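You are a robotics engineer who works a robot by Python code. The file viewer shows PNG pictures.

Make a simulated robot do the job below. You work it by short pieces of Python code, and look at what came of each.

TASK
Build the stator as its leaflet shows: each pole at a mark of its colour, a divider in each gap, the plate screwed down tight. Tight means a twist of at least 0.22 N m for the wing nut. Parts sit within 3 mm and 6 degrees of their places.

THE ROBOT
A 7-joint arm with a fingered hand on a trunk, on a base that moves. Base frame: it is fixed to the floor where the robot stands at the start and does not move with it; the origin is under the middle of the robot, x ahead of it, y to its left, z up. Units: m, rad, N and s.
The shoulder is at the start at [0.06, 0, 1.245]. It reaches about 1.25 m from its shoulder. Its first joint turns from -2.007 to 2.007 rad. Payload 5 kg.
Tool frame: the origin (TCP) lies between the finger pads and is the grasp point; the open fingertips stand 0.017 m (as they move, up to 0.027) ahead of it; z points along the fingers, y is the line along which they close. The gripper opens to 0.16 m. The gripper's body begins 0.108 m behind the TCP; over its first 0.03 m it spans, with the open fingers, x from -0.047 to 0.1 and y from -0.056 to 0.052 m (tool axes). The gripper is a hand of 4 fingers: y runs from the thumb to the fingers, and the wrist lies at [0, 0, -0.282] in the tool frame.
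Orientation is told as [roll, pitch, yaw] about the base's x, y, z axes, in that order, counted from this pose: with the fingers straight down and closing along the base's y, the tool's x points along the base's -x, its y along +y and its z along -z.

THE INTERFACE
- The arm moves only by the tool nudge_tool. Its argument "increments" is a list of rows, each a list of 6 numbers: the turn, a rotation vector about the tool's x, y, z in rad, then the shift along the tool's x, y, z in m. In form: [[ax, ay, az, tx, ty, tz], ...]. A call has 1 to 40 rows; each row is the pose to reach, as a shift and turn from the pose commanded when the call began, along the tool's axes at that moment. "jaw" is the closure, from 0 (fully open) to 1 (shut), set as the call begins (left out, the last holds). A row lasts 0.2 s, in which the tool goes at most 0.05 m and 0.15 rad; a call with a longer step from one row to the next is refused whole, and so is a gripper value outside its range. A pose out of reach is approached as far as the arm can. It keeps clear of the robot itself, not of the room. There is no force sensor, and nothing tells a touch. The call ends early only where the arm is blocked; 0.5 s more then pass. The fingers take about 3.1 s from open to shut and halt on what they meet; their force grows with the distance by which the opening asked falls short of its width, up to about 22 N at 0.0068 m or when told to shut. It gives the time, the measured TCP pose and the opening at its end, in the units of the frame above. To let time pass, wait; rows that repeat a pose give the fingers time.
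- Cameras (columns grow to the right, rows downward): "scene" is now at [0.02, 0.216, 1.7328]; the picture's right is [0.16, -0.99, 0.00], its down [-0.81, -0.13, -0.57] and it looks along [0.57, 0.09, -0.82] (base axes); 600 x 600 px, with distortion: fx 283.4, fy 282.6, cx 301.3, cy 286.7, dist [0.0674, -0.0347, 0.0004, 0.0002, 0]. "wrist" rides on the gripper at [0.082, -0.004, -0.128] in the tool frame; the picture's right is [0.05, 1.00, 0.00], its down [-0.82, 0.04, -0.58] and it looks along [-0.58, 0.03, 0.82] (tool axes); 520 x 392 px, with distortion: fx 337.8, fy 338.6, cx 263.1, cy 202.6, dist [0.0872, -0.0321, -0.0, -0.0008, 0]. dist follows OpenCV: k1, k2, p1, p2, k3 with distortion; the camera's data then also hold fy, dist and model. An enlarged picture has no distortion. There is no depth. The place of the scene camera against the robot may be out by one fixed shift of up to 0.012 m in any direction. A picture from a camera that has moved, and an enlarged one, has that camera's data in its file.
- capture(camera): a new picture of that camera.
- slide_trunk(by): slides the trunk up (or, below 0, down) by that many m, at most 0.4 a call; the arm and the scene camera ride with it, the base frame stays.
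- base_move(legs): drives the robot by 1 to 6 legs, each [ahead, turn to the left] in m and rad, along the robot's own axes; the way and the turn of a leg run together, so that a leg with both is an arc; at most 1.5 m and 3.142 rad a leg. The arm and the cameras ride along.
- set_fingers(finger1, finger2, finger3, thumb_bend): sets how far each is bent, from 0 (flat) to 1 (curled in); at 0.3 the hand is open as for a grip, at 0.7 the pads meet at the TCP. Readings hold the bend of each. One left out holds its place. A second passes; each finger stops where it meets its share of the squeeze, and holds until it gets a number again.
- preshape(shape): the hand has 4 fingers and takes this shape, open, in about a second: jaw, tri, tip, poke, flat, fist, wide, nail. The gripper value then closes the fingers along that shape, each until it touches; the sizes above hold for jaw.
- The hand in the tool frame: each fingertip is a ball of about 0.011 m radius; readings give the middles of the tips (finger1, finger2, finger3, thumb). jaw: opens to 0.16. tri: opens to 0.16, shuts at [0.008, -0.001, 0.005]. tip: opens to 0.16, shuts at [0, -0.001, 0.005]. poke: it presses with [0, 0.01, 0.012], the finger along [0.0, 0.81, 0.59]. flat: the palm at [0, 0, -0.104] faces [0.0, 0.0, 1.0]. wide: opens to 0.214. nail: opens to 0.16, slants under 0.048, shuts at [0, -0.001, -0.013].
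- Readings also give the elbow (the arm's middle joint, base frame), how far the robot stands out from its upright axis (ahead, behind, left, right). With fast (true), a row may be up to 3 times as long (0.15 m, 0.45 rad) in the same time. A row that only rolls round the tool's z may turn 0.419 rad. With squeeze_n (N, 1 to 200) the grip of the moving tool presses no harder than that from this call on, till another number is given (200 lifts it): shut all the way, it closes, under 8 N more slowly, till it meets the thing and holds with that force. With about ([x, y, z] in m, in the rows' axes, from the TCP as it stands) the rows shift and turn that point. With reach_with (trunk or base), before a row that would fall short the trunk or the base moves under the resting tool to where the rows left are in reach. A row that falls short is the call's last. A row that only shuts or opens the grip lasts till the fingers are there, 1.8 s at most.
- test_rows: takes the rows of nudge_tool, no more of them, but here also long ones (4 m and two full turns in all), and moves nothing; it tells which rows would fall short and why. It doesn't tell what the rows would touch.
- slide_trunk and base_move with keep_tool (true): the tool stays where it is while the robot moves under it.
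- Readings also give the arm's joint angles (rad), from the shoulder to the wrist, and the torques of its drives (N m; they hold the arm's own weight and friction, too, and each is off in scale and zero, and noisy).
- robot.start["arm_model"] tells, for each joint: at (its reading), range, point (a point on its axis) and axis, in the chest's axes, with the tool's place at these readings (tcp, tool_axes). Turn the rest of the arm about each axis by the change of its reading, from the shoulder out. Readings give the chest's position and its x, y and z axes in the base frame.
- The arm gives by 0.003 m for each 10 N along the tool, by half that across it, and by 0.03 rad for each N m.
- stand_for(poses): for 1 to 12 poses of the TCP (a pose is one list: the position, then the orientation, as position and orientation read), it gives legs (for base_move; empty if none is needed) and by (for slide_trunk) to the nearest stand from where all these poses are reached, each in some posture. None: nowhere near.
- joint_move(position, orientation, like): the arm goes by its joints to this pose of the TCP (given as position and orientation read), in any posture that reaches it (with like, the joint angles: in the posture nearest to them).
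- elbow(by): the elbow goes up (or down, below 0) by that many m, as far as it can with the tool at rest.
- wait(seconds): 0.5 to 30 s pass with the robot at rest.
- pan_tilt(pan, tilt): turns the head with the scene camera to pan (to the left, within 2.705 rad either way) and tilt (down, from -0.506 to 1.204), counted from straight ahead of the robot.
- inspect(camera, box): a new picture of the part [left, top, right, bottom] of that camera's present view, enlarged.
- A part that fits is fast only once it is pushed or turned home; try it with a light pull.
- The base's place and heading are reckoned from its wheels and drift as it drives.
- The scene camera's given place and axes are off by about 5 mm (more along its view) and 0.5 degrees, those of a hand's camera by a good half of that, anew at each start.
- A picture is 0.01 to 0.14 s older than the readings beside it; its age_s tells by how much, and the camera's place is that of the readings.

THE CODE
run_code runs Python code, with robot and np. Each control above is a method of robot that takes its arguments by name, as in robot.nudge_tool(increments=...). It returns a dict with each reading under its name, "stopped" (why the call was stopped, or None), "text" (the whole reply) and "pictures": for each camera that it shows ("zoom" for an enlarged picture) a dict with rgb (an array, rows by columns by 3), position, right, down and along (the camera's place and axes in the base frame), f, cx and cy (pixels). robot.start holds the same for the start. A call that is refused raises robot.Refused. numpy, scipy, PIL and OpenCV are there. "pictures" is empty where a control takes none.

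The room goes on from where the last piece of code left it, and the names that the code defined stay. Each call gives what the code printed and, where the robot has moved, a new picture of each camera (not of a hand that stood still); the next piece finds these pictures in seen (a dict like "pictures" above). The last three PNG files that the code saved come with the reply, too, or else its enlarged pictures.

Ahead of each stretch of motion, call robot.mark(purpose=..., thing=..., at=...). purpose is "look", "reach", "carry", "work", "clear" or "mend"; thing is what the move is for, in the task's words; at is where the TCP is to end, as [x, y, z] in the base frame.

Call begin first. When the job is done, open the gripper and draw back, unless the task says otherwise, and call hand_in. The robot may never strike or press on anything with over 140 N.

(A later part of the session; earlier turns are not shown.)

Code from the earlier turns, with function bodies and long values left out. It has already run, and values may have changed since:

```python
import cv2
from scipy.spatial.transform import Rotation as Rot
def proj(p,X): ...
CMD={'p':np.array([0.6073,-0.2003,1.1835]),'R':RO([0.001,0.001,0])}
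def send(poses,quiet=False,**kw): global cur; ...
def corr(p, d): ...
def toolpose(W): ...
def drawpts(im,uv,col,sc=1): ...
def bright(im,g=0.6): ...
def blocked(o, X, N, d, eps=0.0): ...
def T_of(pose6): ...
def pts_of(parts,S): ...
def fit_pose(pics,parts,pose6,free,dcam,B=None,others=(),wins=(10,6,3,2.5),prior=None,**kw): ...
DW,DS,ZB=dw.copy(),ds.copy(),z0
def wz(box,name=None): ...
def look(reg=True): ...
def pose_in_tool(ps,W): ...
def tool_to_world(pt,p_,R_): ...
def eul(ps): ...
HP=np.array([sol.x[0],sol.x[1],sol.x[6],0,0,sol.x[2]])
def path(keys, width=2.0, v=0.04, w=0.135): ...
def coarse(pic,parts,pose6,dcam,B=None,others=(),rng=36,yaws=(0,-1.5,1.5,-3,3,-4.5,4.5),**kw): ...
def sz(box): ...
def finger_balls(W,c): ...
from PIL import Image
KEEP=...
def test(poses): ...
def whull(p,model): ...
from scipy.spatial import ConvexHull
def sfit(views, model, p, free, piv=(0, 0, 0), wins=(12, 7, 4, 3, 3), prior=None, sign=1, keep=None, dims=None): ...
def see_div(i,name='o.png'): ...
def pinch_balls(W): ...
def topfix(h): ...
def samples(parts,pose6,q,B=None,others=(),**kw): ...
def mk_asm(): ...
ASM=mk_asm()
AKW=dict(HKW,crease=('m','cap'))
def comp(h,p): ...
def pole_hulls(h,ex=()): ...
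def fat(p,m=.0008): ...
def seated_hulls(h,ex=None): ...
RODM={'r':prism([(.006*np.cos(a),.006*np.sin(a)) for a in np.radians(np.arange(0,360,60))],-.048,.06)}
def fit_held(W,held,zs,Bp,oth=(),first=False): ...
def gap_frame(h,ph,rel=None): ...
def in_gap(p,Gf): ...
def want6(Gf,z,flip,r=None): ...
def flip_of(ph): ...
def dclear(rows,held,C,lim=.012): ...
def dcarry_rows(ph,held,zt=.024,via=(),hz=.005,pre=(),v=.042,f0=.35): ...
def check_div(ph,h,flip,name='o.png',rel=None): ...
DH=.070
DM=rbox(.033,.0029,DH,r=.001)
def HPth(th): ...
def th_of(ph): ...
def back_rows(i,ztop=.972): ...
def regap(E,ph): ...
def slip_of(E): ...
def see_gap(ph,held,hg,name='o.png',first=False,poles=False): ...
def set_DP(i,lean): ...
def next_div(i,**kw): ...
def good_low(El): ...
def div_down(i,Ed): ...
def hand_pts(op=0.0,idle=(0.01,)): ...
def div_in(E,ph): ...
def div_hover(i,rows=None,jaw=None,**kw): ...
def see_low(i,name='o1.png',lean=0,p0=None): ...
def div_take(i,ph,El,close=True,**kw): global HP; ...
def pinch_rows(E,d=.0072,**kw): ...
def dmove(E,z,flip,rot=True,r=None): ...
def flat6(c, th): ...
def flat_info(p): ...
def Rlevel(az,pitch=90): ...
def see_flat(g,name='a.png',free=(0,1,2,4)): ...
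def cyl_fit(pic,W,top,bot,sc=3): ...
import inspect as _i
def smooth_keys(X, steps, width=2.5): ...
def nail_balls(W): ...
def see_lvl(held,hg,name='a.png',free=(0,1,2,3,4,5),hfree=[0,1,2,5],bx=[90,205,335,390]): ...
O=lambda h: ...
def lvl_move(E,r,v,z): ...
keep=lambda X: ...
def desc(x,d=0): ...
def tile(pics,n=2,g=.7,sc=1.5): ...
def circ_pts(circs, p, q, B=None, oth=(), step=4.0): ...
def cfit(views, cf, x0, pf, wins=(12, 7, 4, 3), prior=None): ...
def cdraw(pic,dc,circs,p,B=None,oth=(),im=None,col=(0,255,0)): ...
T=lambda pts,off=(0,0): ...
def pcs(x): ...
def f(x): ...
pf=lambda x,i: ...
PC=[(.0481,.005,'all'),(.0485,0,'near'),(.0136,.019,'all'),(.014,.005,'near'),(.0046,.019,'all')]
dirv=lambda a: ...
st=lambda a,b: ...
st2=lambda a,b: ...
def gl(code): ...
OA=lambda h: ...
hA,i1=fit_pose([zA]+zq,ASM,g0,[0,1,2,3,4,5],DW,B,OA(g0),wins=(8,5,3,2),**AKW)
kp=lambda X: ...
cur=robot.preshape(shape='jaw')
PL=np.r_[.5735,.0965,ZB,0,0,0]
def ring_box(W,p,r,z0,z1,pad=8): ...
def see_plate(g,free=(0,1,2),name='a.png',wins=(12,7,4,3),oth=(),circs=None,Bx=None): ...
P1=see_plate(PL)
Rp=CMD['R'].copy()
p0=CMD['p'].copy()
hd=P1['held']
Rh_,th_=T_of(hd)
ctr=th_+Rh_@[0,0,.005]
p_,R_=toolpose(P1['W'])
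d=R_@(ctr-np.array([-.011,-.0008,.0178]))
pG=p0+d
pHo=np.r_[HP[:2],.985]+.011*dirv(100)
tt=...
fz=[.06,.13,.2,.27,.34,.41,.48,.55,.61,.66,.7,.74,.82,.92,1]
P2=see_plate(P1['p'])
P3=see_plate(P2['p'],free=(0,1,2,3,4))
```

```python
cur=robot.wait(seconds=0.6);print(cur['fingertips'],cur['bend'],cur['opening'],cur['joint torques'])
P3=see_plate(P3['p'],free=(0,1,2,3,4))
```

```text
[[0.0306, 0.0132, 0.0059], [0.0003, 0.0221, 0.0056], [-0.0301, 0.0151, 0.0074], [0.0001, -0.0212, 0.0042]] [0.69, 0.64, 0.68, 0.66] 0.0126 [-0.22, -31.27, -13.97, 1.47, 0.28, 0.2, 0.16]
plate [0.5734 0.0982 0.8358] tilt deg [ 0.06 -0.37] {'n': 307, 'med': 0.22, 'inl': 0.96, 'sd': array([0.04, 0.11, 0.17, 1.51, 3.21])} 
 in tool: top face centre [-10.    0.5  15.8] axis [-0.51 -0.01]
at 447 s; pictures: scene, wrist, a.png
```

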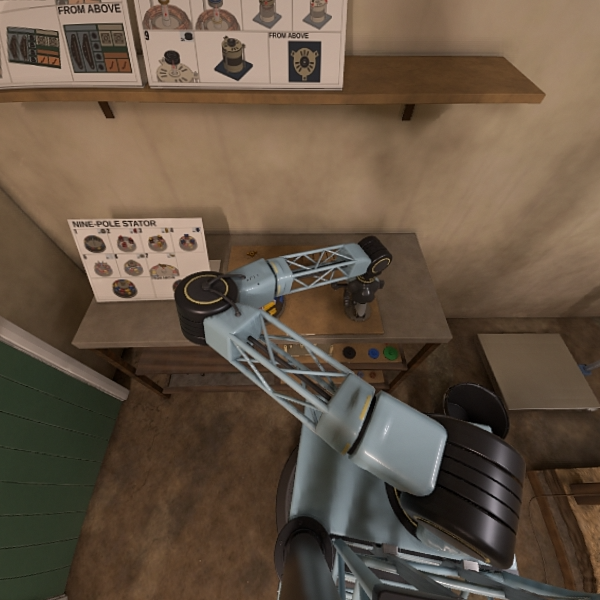

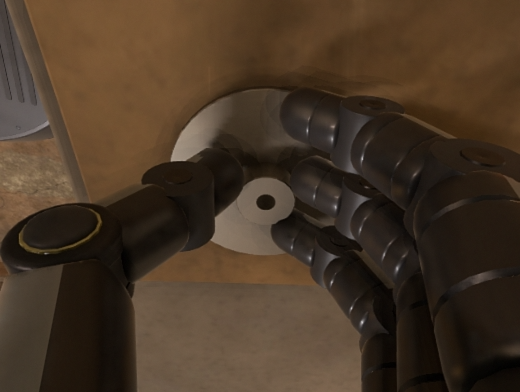

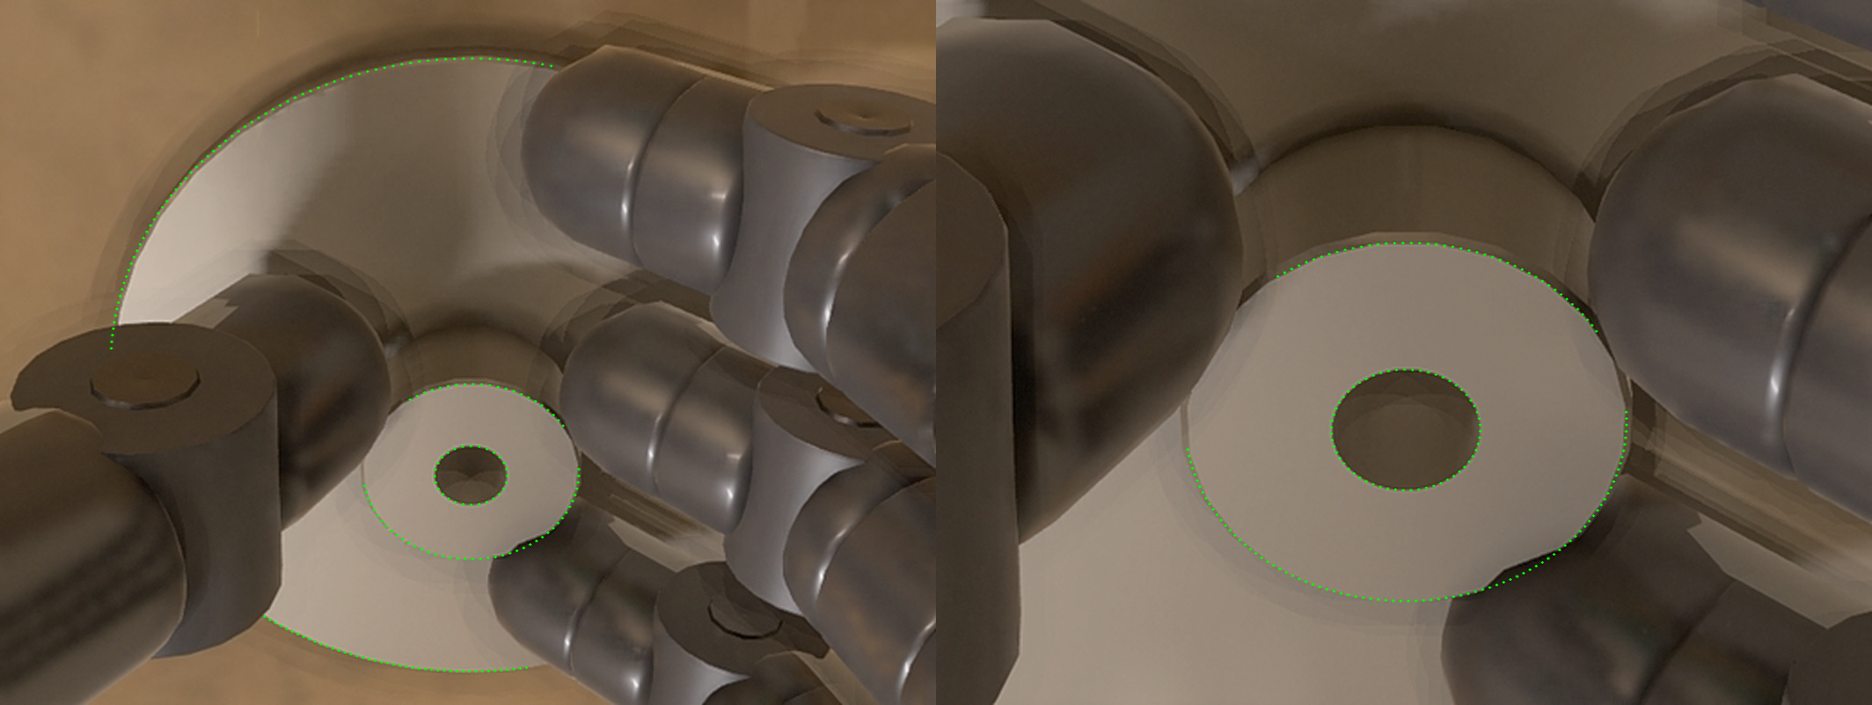

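```python
p0=CMD['p'].copy();robot.mark(purpose='carry',thing='plate',at=[float(v) for v in pHo])
send([(p0+[0,0,z],Rp) for z in(.002,.007,.015,.022)]);print(cur['fingertips'])
def fatB(W): B=finger_balls(W,cur);B[:,3]+=.003;return B
W,B=look();P4=see_plate(tool_to_world(P3['held'],*toolpose(W)),free=(0,1,2,3,4),Bx=fatB)
```

```text
t 448.6 stop None pos [0.5719, 0.1074, 0.8771] ori [  0.17  -0.06 -80.39] open 0.0106 
 meas-cmd mm [ 0.6 -0.1 -0.5] rot deg [-0.03 -0.18 -0.39] 
 tips [0.0003, 0.0221, 0.0056] [0.0001, -0.0168, 0.0027] q [-1.208, 1.543, -1.358, 2.162, -1.471, -1.375, 2.011] tau [0.14, -33.07, -15.93, 0.84, -0.09, -0.09, 0.28] elbow [0.278, 0.4527, 1.2544] chest z 1.2447
[[0.0303, 0.004, 0.0036], [0.0003, 0.0221, 0.0056], [-0.0301, 0.0138, 0.0059], [0.0001, -0.0168, 0.0027]]
plate [0.5759 0.0952 0.8531] tilt deg [ 0.8  -0.82] {'n': 194, 'med': 0.13, 'inl': 1.0, 'sd': array([0.02, 0.08, 0.12, 1.41, 4.45])} 
 in tool: top face centre [-10.8   1.7  17. ] axis [-1.08  1.  ]
at 449 s; pictures: scene, wrist, a.png
```

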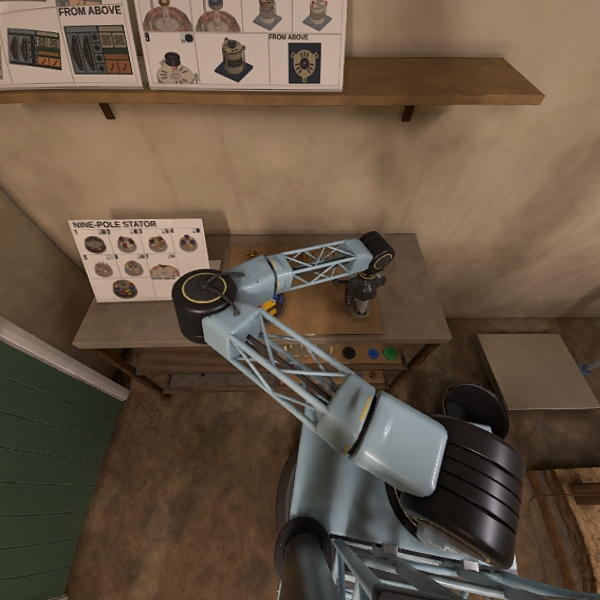

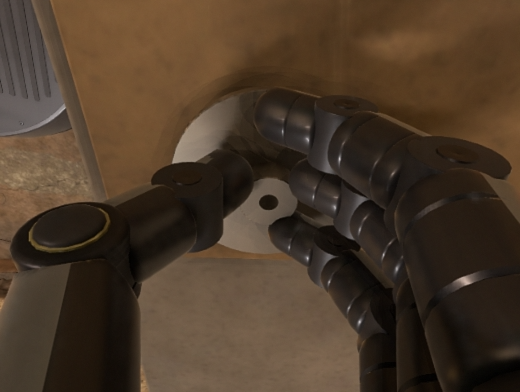

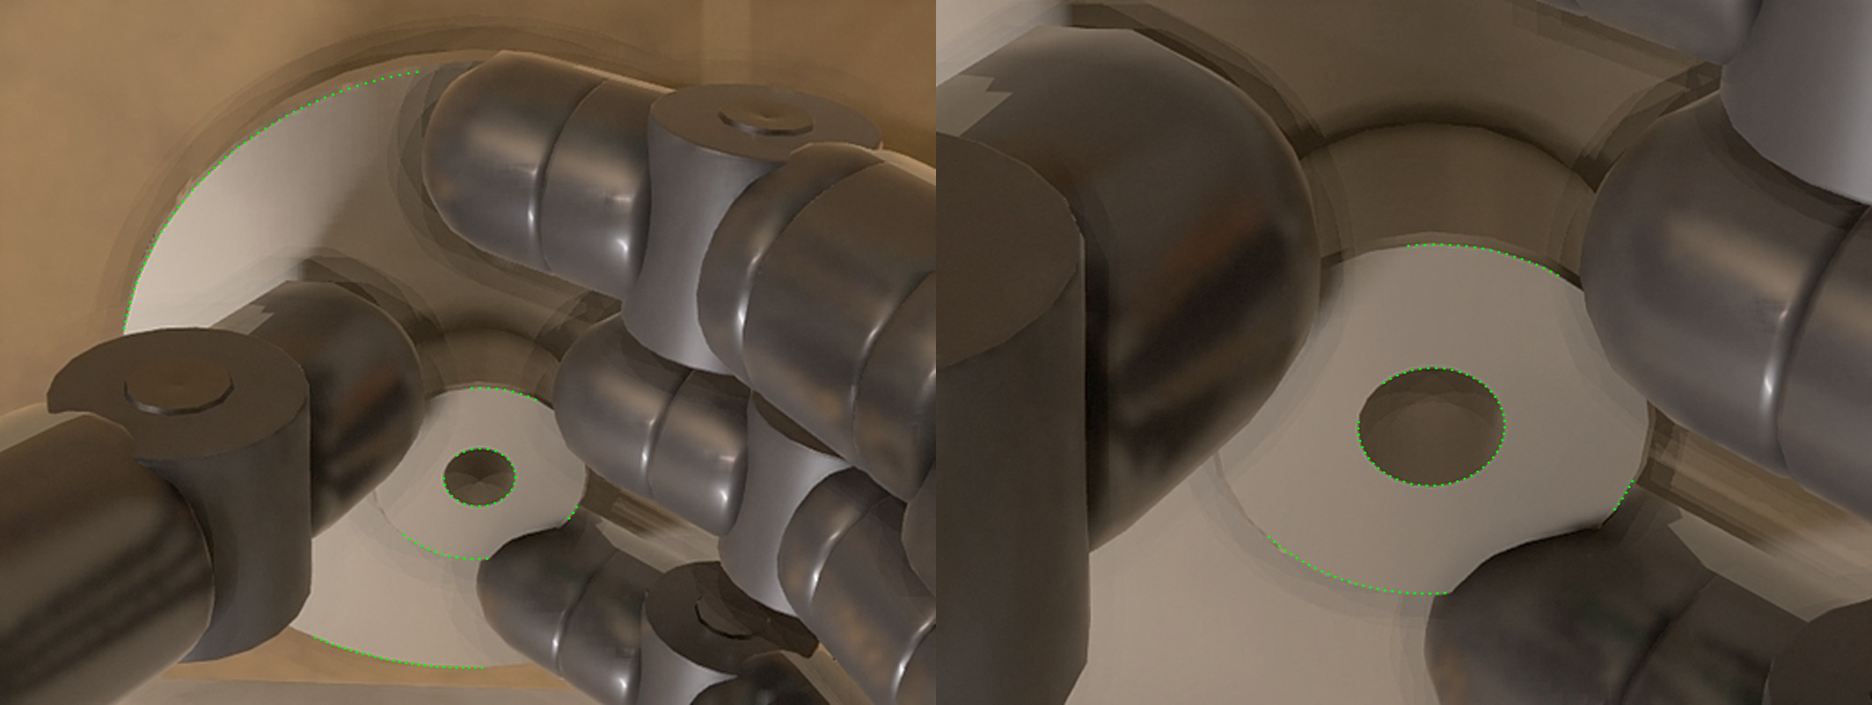

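```python
rr=robot.capture(camera='wrist');print({k:rr[k] for k in rr if k not in('pictures','text')});print(rr['text'][:900])
if 'fingertips' in rr: cur=rr
P5=see_plate(P4['p'],free=(0,1,2,3,4),Bx=fatB)
```

```text
{'stopped': None, 'taken': ''}
taken
plate [0.5759 0.0952 0.8531] tilt deg [ 0.86 -0.81] {'n': 209, 'med': 0.12, 'inl': 1.0, 'sd': array([0.02, 0.08, 0.12, 1.4 , 4.1 ])} 
 in tool: top face centre [-10.8   1.7  17. ] axis [-1.08  1.05]
at 449 s; pictures: a.png
```

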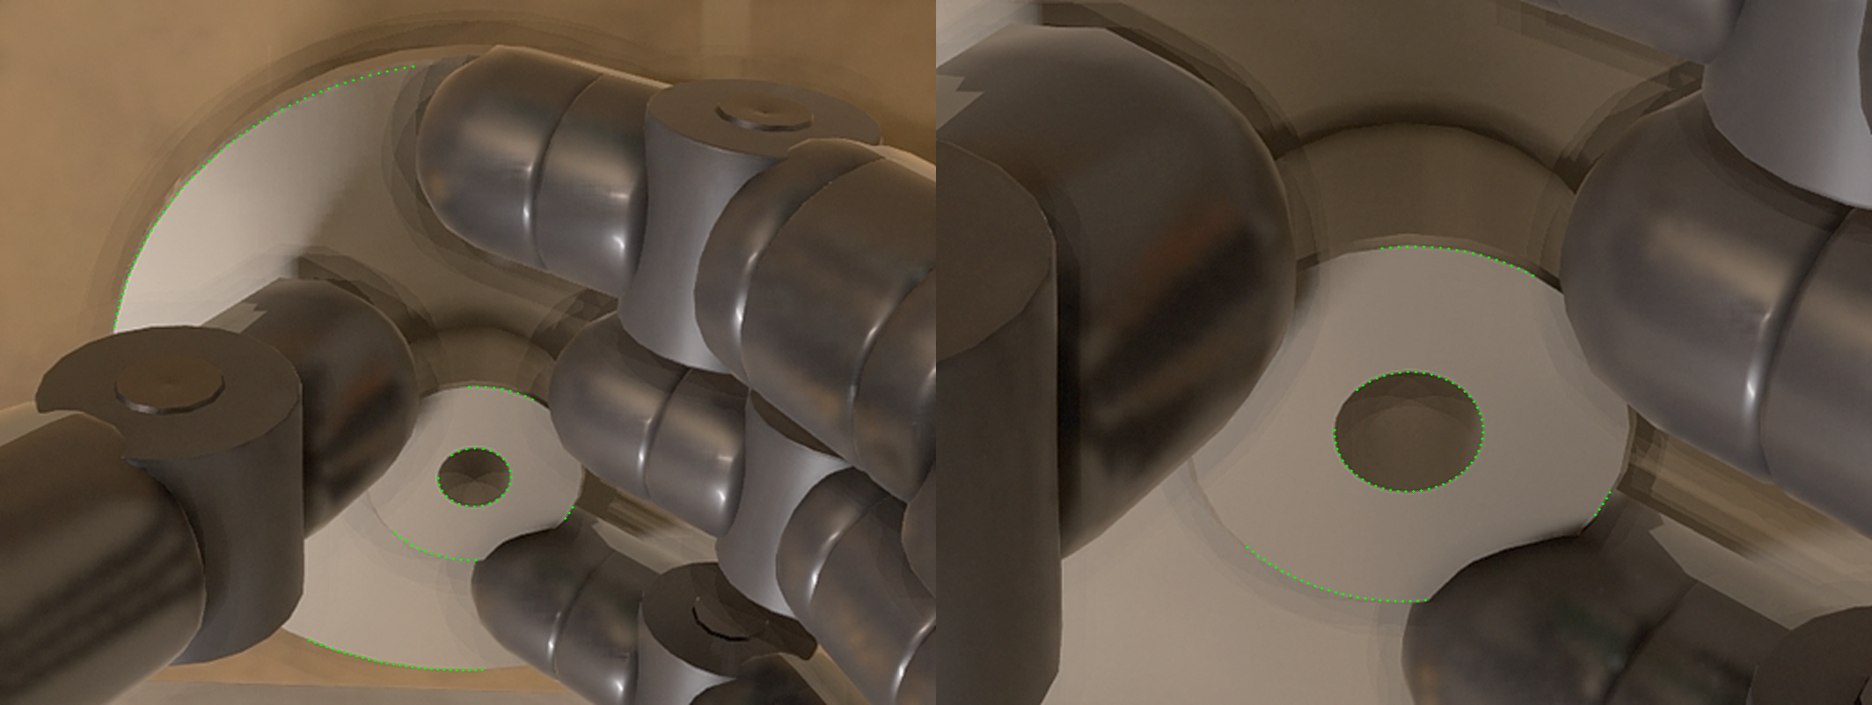

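```python
HELD=P5['held'];pM=np.array([.557,.285,.915])
rows=path([(np.array([.569,.15,.888]),Rp),(pM,Rp)],width=2.5,v=.03);print(len(rows))
send(rows);print(cur['fingertips'])
W,B=look();P6=see_plate(tool_to_world(HELD,*toolpose(W)),free=(0,1,2,3,4),Bx=fatB)
```

```text
9
t 450.9 stop None pos [0.5573, 0.2856, 0.9142] ori [  0.06   0.06 -79.87] open 0.0106 
 meas-cmd mm [ 0.3  0.6 -0.8] rot deg [ 0.07 -0.05  0.13] 
 tips [0.0003, 0.0221, 0.0056] [-0.0005, -0.0163, 0.0029] q [-1.471, 1.482, -1.407, 2.047, -1.573, -1.384, 2.396] tau [0.75, -34.96, -16.64, 0.45, 0.05, 0.18, 0.09] elbow [0.1515, 0.4924, 1.2816] chest z 1.2439
[[0.0303, 0.004, 0.0036], [0.0003, 0.0221, 0.0056], [-0.0301, 0.0138, 0.0059], [-0.0005, -0.0163, 0.0029]]
plate [0.5606 0.277  0.8931] tilt deg [ 1.48 -0.94] {'n': 195, 'med': 0.23, 'inl': 1.0, 'sd': array([0.03, 0.09, 0.13, 1.45, 5.65])} 
 in tool: top face centre [-9.9  1.7 15.7] axis [-1.01  1.46]
at 451 s; pictures: scene, wrist, a.png
```

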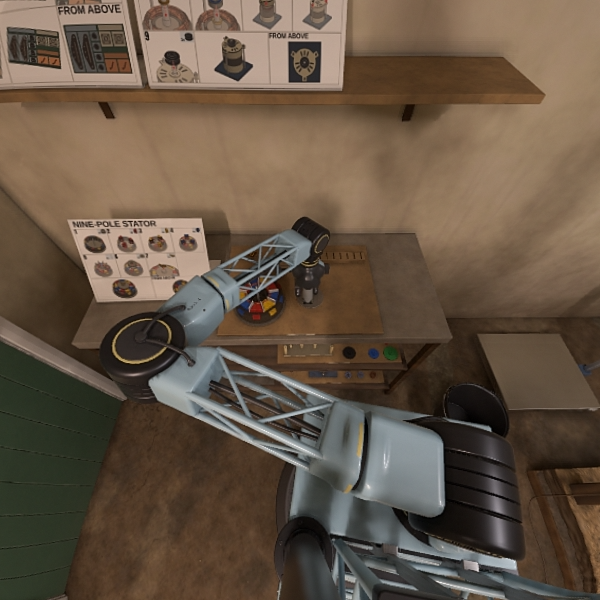

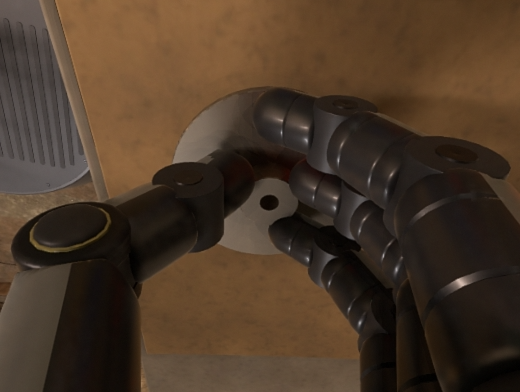

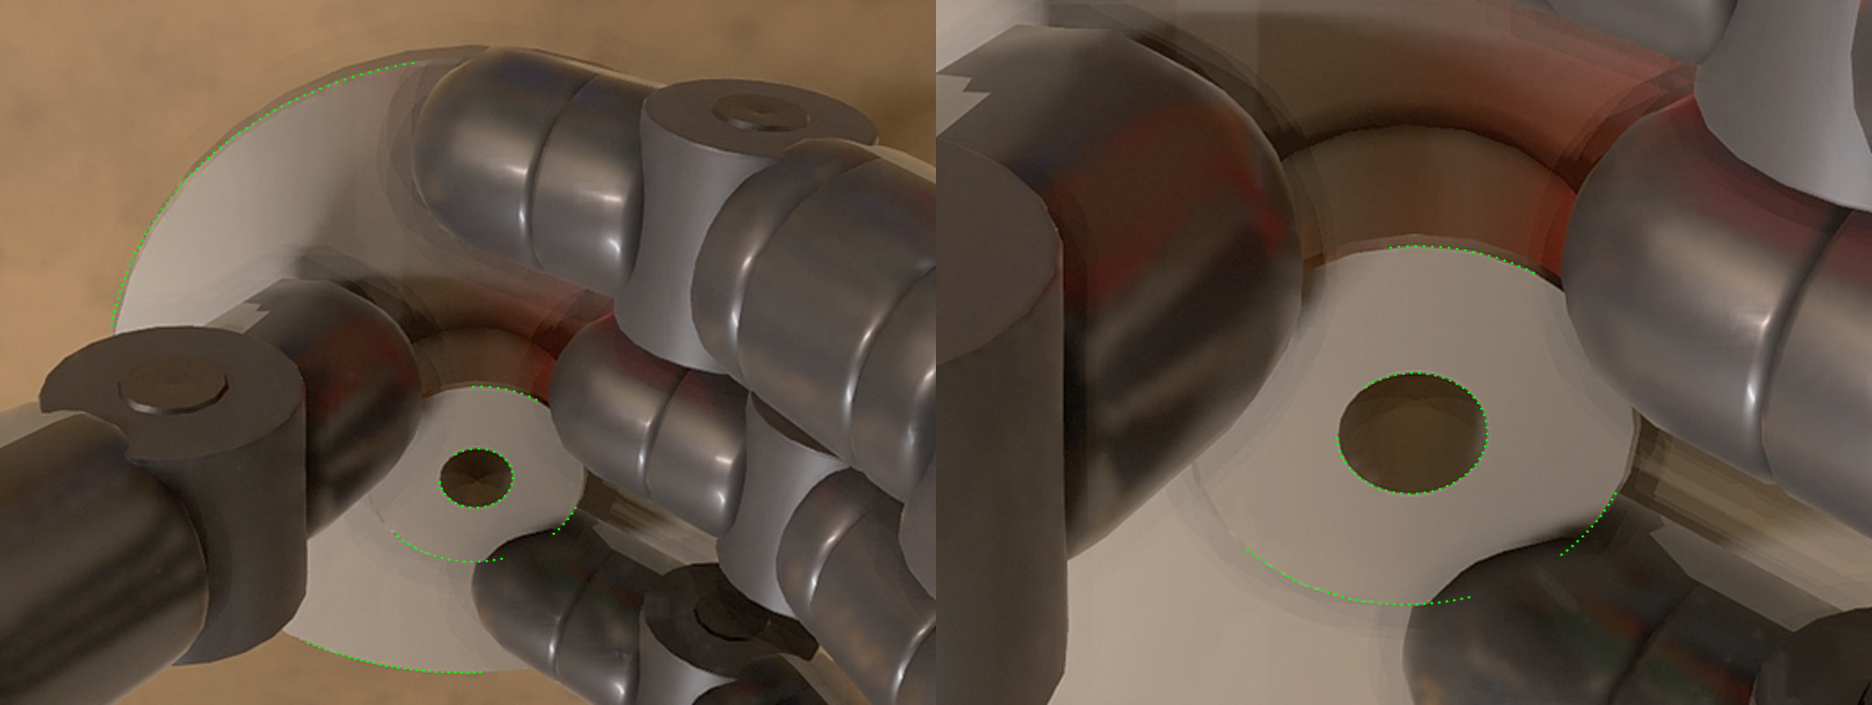

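```python
Rh_,th_=T_of(HELD);hA0=np.r_[.5400,.4575,.8911,0,0,np.radians(29.9)]
Rt=Rp.copy();pHo=np.r_[hA0[:2],hA0[2]+.0578+.008]-Rp@th_;print(pHo)
rows=path([(np.array([.555,.315,.96]),Rp),(np.array([.548,.385,.984]),Rp),(pHo+[0,-.012,.003],Rp,.025),(pHo,Rp,.012)],width=2,v=.03);print(len(rows),test(rows))
for p,R in rows: c=p+R@th_;print(np.round([np.linalg.norm(c[:2]-hA0[:2]),c[2]],3),end='')
robot.mark(purpose='carry',thing='plate',at=[float(v) for v in pHo])
send(rows);print(cur['fingertips'])
W,B=look();z0=wz([130,0,400,150]);Image.fromarray(cv2.resize(bright(z0['rgb'],.7),None,fx=2.5,fy=2.5,interpolation=cv2.INTER_CUBIC)).save('a.png')
```

```text
[0.5366 0.4677 0.9789]
11 every row is in reach
[0.18  0.899][0.169 0.916][0.151 0.935][0.128 0.947][0.102 0.955][0.077 0.96 ][0.054 0.961][0.032 0.96 ][0.013 0.959][0.003 0.958][0.    0.957]t 453.6 stop None pos [0.5376, 0.4656, 0.9768] ori [  0.23   0.06 -79.87] open 0.0105 
 meas-cmd mm [ 1.  -2.1 -2.1] rot deg [ 0.1  -0.22  0.13] 
 tips [0.0003, 0.0221, 0.0056] [-0.0001, -0.0178, 0.0042] q [-1.623, 1.433, -1.48, 1.799, -1.682, -1.449, 2.801] tau [-0.54, -38.27, -17.71, -2.29, -0.04, 0.19, 0.02] elbow [0.0769, 0.4937, 1.3099] chest z 1.2435
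[[0.0303, 0.004, 0.0036], [0.0003, 0.0221, 0.0056], [-0.0301, 0.0138, 0.0059], [-0.0001, -0.0178, 0.0042]]
at 454 s; pictures: scene, wrist, a.png
```

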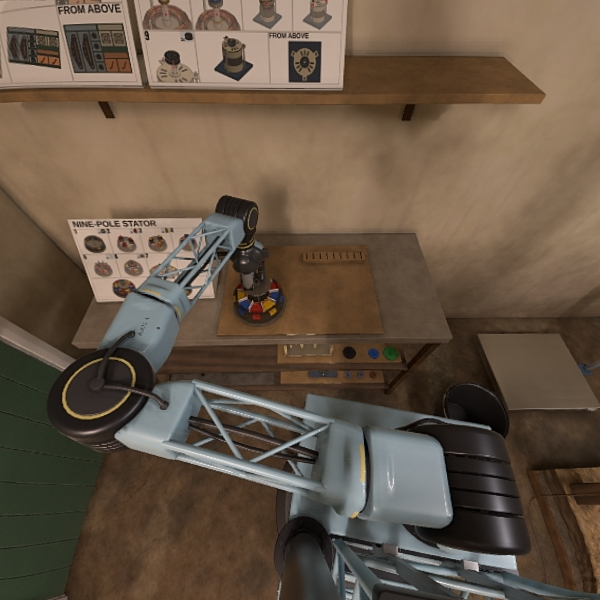

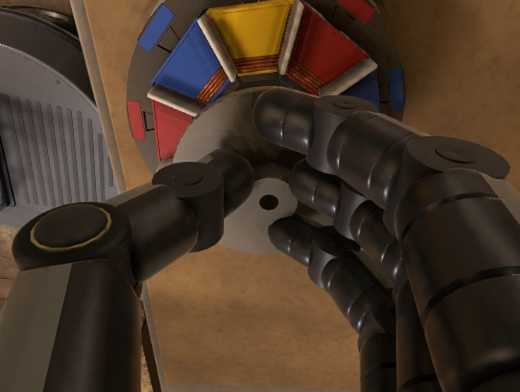

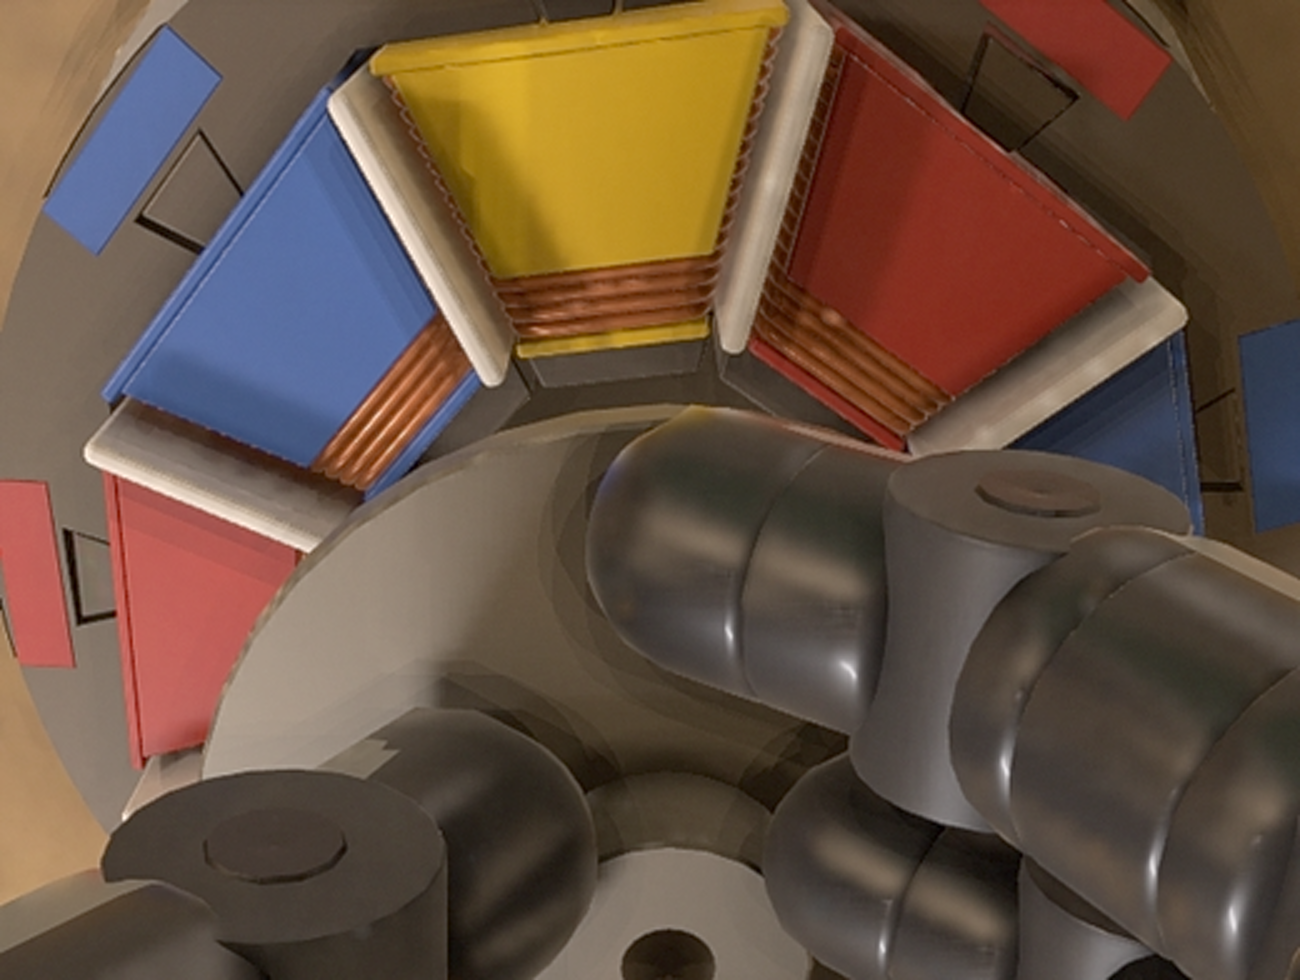

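```python
def plate_hull(p,r=.051):
    R,t=T_of(p);a=np.arange(0,6.28,.26);X=np.vstack([np.c_[r*np.cos(a),r*np.sin(a),z+0*a] for z in(-.001,.006)])@R.T+t;E=ConvexHull(X).equations;return [(E[:,:3],-E[:,3])]
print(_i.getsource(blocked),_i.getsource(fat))
def see_on_rod(held,hg,free=(0,1,3,4),name='b.png'):
    W,B=look(False);Pp=see_plate(tool_to_world(held,*toolpose(W)),free=free,Bx=fatB,wins=(6,4,3));B=Pp['B']
    zs_=[wz([115,0,270,117]),wz([255,0,410,117]),wz([110,60,250,166])];O_=lambda h:seated_hulls(h)+pole_hulls(h)+plate_hull(Pp['p'])
    z0=wz([110,0,410,226]);g0=coarse(z0,ASM,hg,DW,B,O_(hg),rng=12,yaws=(0,-1,1),**AKW)
    h,i1=fit_pose([z0]+zs_,ASM,g0,[0,1,2,5],DW,B,O_(g0),wins=(7,4,2.5,2),**AKW)
    top=h[:3]+[0,0,.0578];off=Pp['p'][:3]-top;p_,R_=toolpose(W)
    print('housing',np.round(h[:3],4),np.round(eul(h)[2],2),i1,'\n hole bottom - rod top (base mm)',np.round(off*1000,2),'tool axes',np.round(R_.T@off*1000,2))
    ims=[]
    for z in zs_[:2]:
        q=corr(z,DW);im=cv2.resize(bright(z['rgb'],.7),None,fx=2,fy=2,interpolation=cv2.INTER_CUBIC);drawpts(im,proj(q,pts_of(ASM,samples(ASM,h,q,B,O_(h),**AKW))@T_of(h)[0].T+h[:3]),(0,255,255),2);ims.append(im)
    Image.fromarray(tile(ims,sc=1.8)).save(name);Pp.update(h=h,off=off);return Pp
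Q1=see_on_rod(HELD,hA0)
zS=sz([228,262,292,326]);Image.fromarray(cv2.resize(bright(zS['rgb'],.7),None,fx=2,fy=2,interpolation=cv2.INTER_CUBIC)).save('c.png')
```

```text
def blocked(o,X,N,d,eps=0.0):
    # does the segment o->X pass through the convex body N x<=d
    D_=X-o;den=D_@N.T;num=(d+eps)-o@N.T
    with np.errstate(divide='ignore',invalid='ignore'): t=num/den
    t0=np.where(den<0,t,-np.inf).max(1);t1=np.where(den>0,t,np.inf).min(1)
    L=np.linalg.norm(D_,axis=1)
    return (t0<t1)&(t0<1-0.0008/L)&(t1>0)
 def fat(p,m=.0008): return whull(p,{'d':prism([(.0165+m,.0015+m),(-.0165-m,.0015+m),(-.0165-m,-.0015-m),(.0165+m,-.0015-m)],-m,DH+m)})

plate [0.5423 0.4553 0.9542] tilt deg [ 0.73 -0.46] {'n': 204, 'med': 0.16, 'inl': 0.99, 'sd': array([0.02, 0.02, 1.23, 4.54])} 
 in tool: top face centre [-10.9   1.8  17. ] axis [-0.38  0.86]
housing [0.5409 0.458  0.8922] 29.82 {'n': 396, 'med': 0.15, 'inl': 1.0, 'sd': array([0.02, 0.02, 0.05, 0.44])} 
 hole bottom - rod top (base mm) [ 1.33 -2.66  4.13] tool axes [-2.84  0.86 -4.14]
at 454 s; pictures: a.png, b.png, c.png
```

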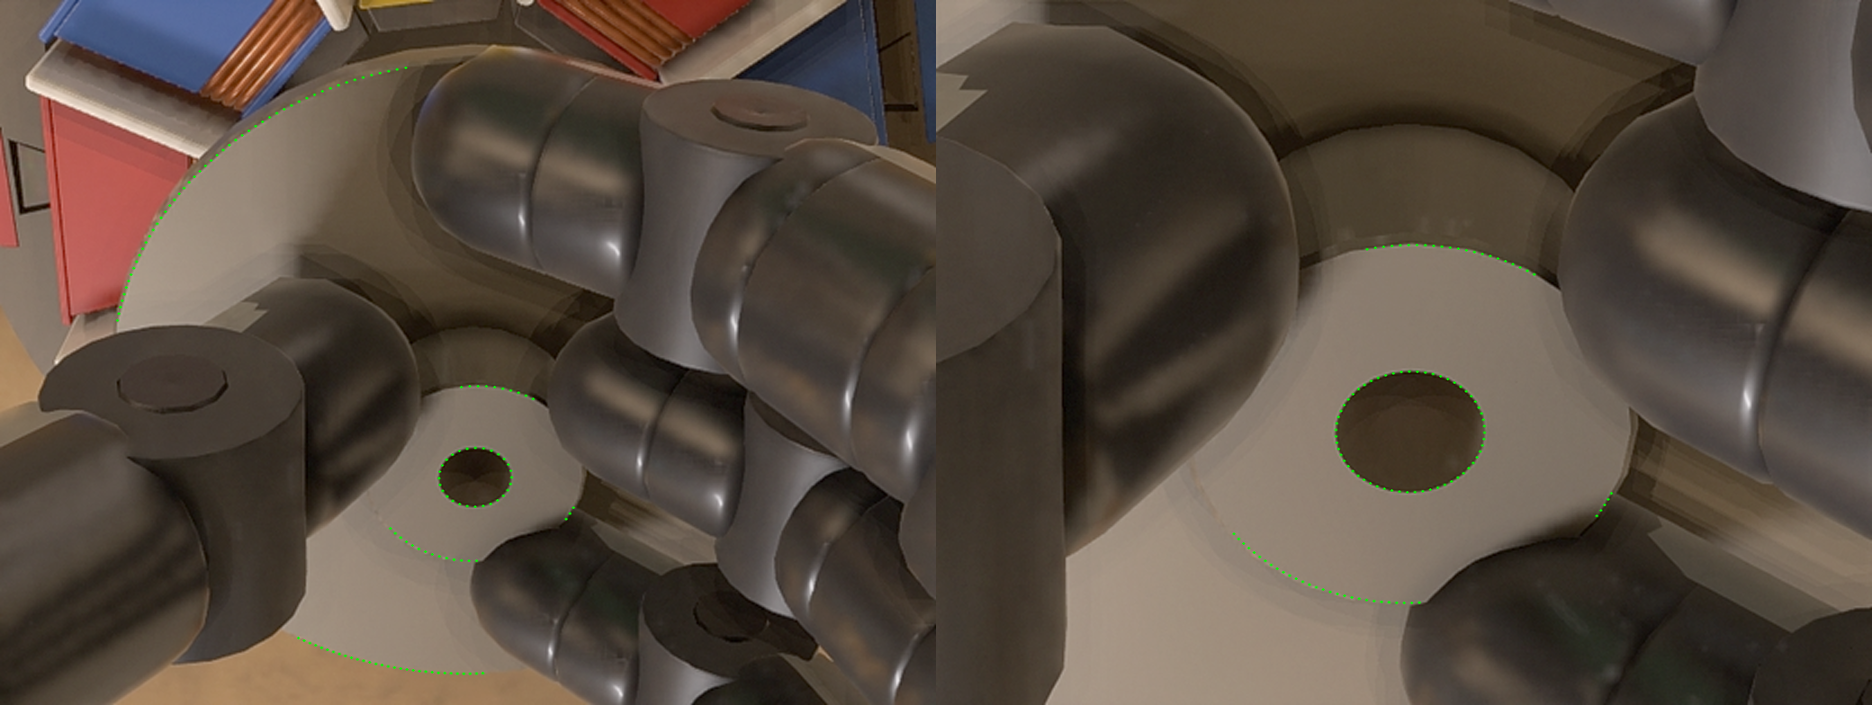

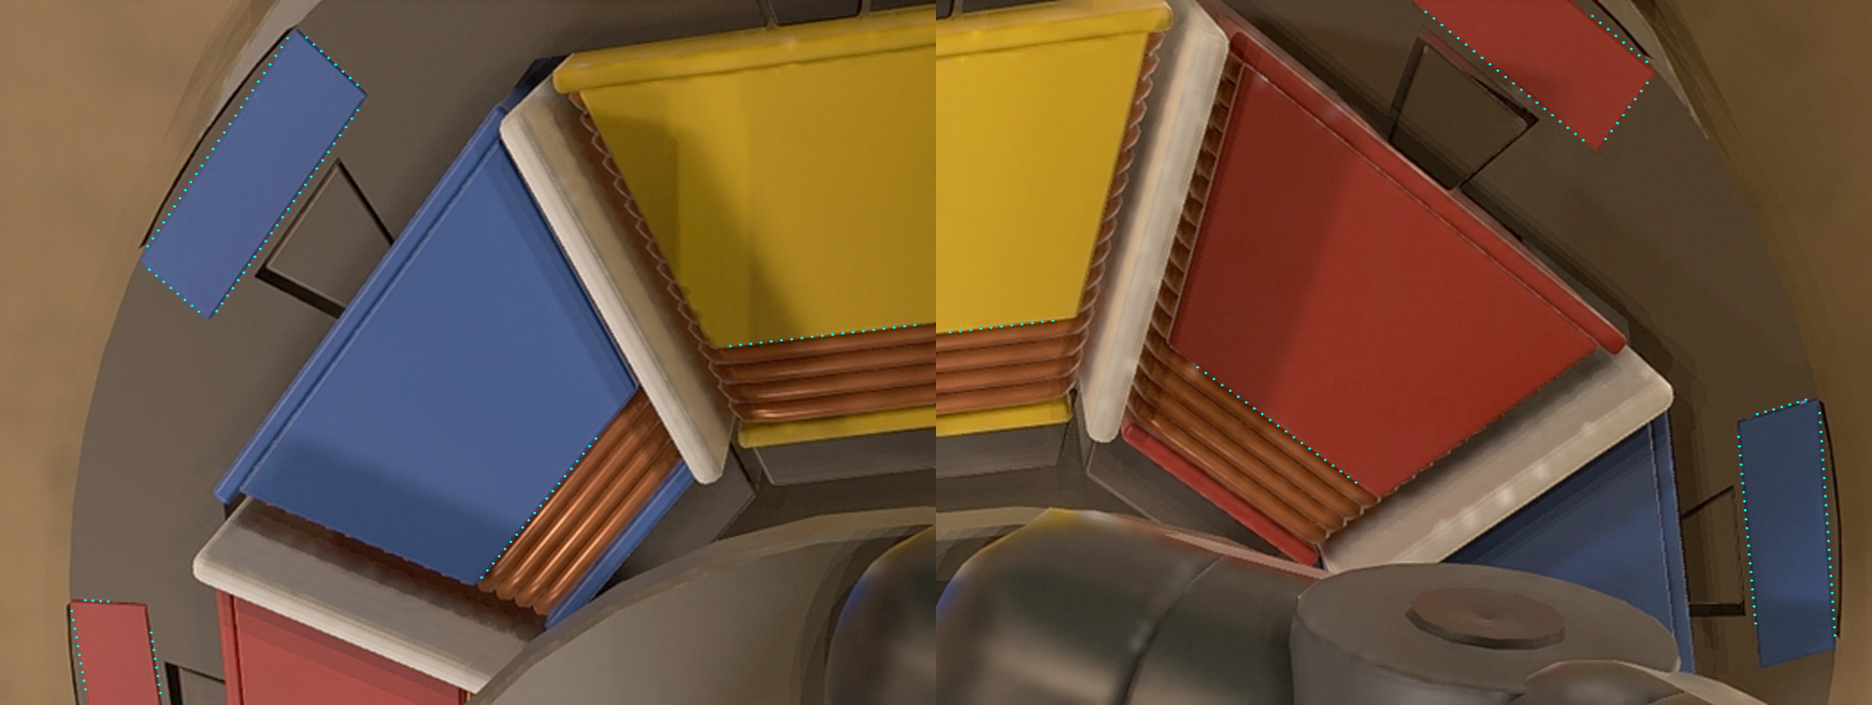

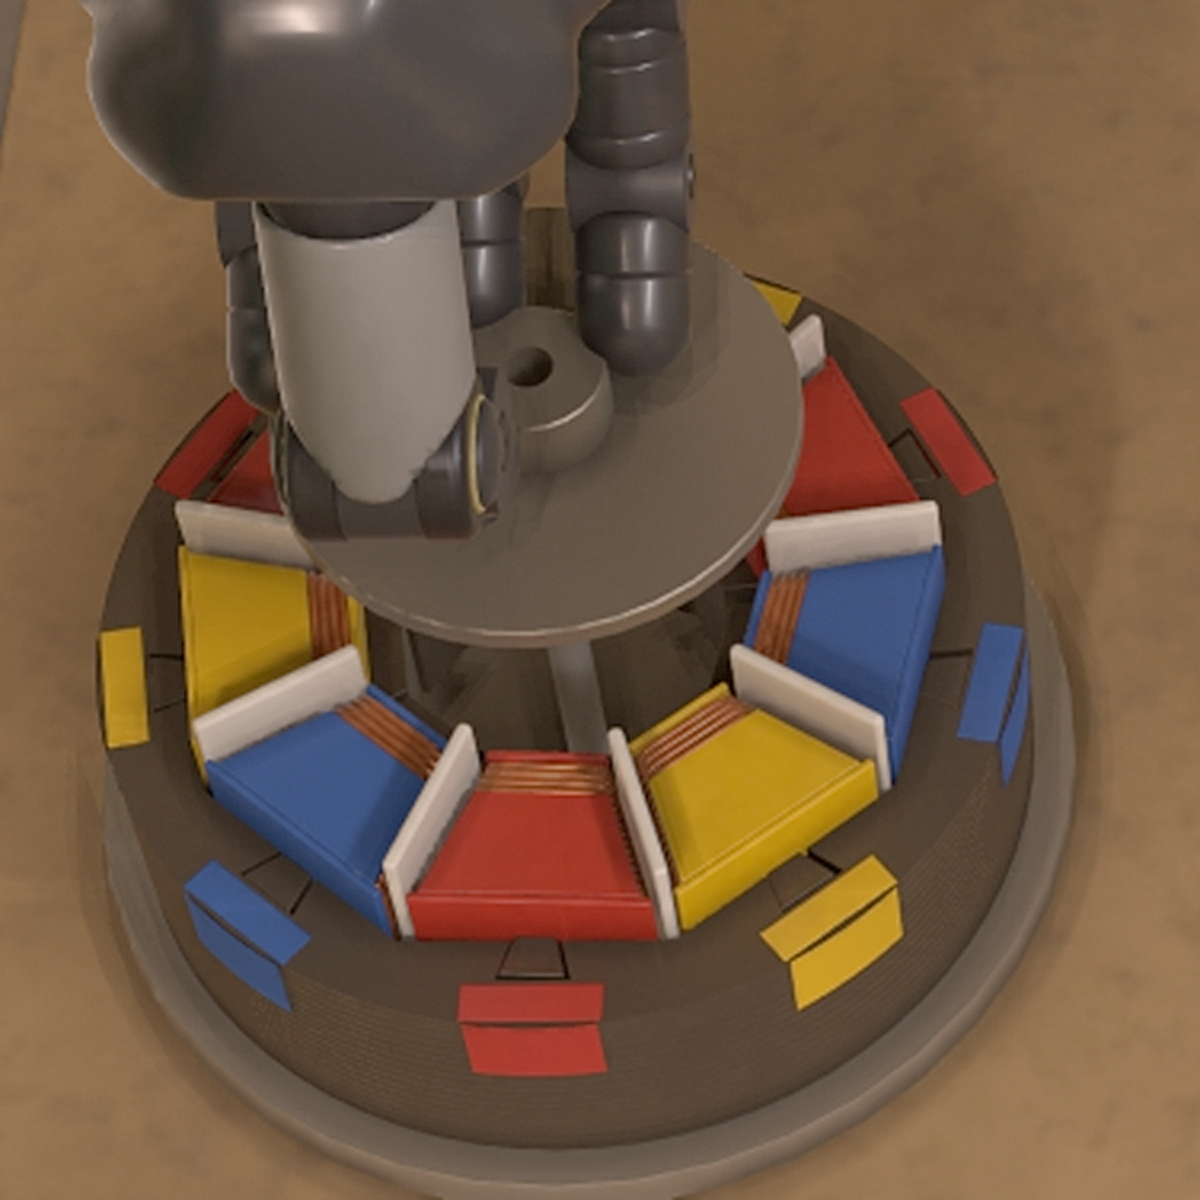

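```python
def scene_check(Q,name='c.png'):
    zS=sz([228,262,292,326]);B=Q['B'];O_=lambda h:seated_hulls(h)+pole_hulls(h)+plate_hull(Q['p'],.056)
    g0=coarse(zS,ASM,Q['h'],DS,B,O_(Q['h']),rng=24,yaws=(0,),**AKW)
    h,i1=fit_pose([zS],ASM,g0,[0,1,2,5],DS,B,O_(g0),wins=(6,4,2.5,2),**AKW)
    g=Q['p'].copy();g[:3]+=h[:3]-Q['h'][:3];Bs=B.copy();Bs[:,:3]+=h[:3]-Q['h'][:3];Bs[:,3]+=.002;cs=[(.0483,.005,'all'),(.0485,0,'near'),PC[4]]
    pf=lambda x,i=0:np.r_[g[:2]+x,g[2:]];x,inf=cfit([(zS,DS,Bs,())],lambda x,i:cs,np.zeros(2),pf,wins=(5,3,2))
    print('scene: housing',np.round(h[:3],4),i1['n'],i1['med'],'plate offset',np.round((pf(x)[:3]-h[:3]-[0,0,.0578])*1000,2),inf)
    im=cdraw(zS,DS,cs,pf(x),Bs);q=corr(zS,DS);drawpts(im,proj(q,pts_of(ASM,samples(ASM,h,q,B,O_(h),**AKW))@T_of(h)[0].T+h[:3]),(0,255,255),2);Image.fromarray(im).save(name);return zS,h
zS,hS=scene_check(Q1)
for ph_ in(130,170,210,250,290,90):
    V_=[];kp=lambda X:X[:,2]>DH-.010
    # both pictures in the housing's frame
    def rebase(pic,dc,h):
        q=corr(pic,dc);R,t=T_of(h);Ra,ta=T_of(hA);G=Ra@R.T;q['position']=ta+G@(q['position']-t)
        for k in('right','down','along'): q[k]=G@q[k]
        return q
    Gf=gap_frame(hA,ph_);oth=pole_hulls(hA)+whull(hA,RODM);g_=want6(Gf,-.0598,0)
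    V_=[(KEEP['alldiv']['z'][0],DW,None,oth),(rebase(zS,DS,hS),np.zeros(6),None,oth+plate_hull(np.r_[hA[:3]+[0,0,.062],0,0,0],.056))]
    p,info=sfit(V_,DM,g_,(0,1,2,4,5),piv=(0,0,DH),wins=(6,4,3,3),keep=kp,prior=[.003,.003,.003,.03,.03]);print(ph_,np.round(in_gap(p,Gf)[2],1),info['med'])
```

```text
scene: housing [0.5418 0.4593 0.8909] 168 0.12 plate offset [ 1.38 -2.36  4.13] {'n': 79, 'med': 0.15, 'inl': 0.9, 'sd': array([0.08, 0.09])}
130 [56.7  0.1 10.1] 0.16
170 [55.7  0.4 10.5] 0.17
210 [57.3  0.3 10.6] 0.07
250 [57.3  0.7 10.6] 0.12
290 [56.8  0.5  9.7] 0.11
90 [56.8  0.2 10.3] 0.17
at 454 s; pictures: c.png
```

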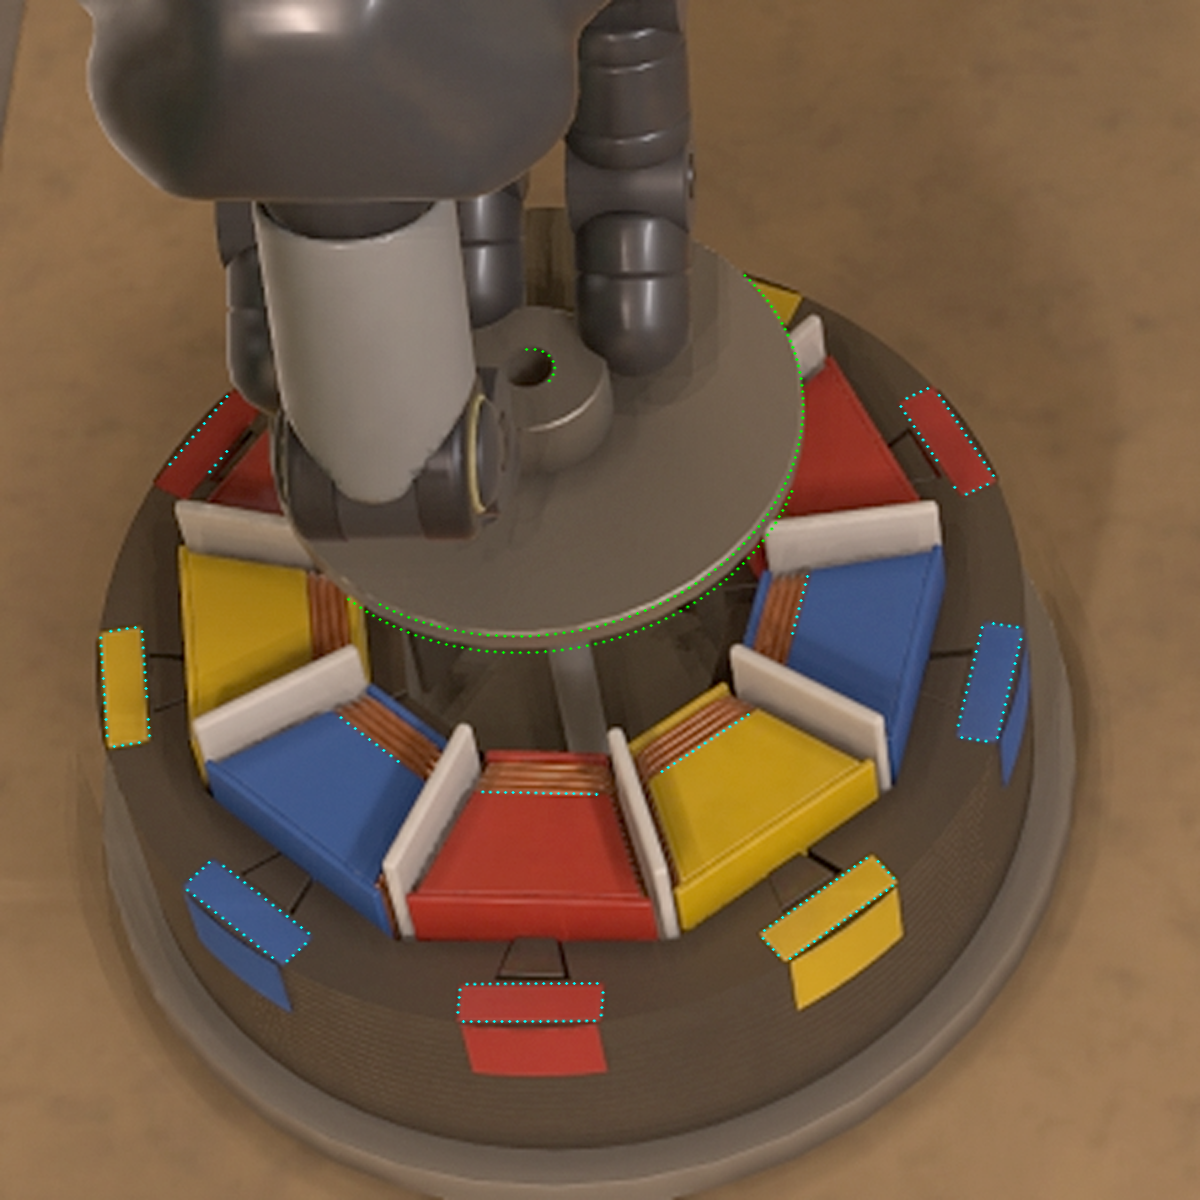

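```python
p0=CMD['p'].copy();d=np.array([-.0011,.0021,-.0018])
send([(p0+d*[.7,.7,.3],Rp),(p0+d,Rp)]);Q2=see_on_rod(Q1['held'],Q1['h']);zS,hS=scene_check(Q2)
```

```text
t 454.2 stop None pos [0.537, 0.4687, 0.9746] ori [  0.23   0.23 -79.81] open 0.0105 
 meas-cmd mm [ 1.5 -1.1 -2.5] rot deg [ 0.27 -0.19  0.19] 
 tips [0.0003, 0.0221, 0.0056] [-0.0001, -0.0178, 0.0042] q [-1.623, 1.433, -1.477, 1.794, -1.681, -1.449, 2.806] tau [-0.31, -37.78, -18.46, -1.88, -0.12, 0.26, 0.13] elbow [0.0765, 0.4933, 1.311] chest z 1.2435
plate [0.5406 0.4586 0.9524] tilt deg [ 0.58 -0.41] {'n': 199, 'med': 0.16, 'inl': 0.99, 'sd': array([0.02, 0.02, 1.22, 4.99])} 
 in tool: top face centre [-10.9   1.8  17. ] axis [-0.38  0.73]
housing [0.5394 0.4588 0.8911] 29.82 {'n': 344, 'med': 0.17, 'inl': 1.0, 'sd': array([0.02, 0.02, 0.06, 0.43])} 
 hole bottom - rod top (base mm) [ 1.19 -0.13  3.49] tool axes [-0.33  1.16 -3.49]
scene: housing [0.5419 0.4594 0.8908] 161 0.1 plate offset [2.19 0.4  3.49] {'n': 113, 'med': 0.39, 'inl': 0.99, 'sd': array([0.07, 0.09])}
at 454 s; pictures: scene, wrist, a.png, b.png, c.png
```

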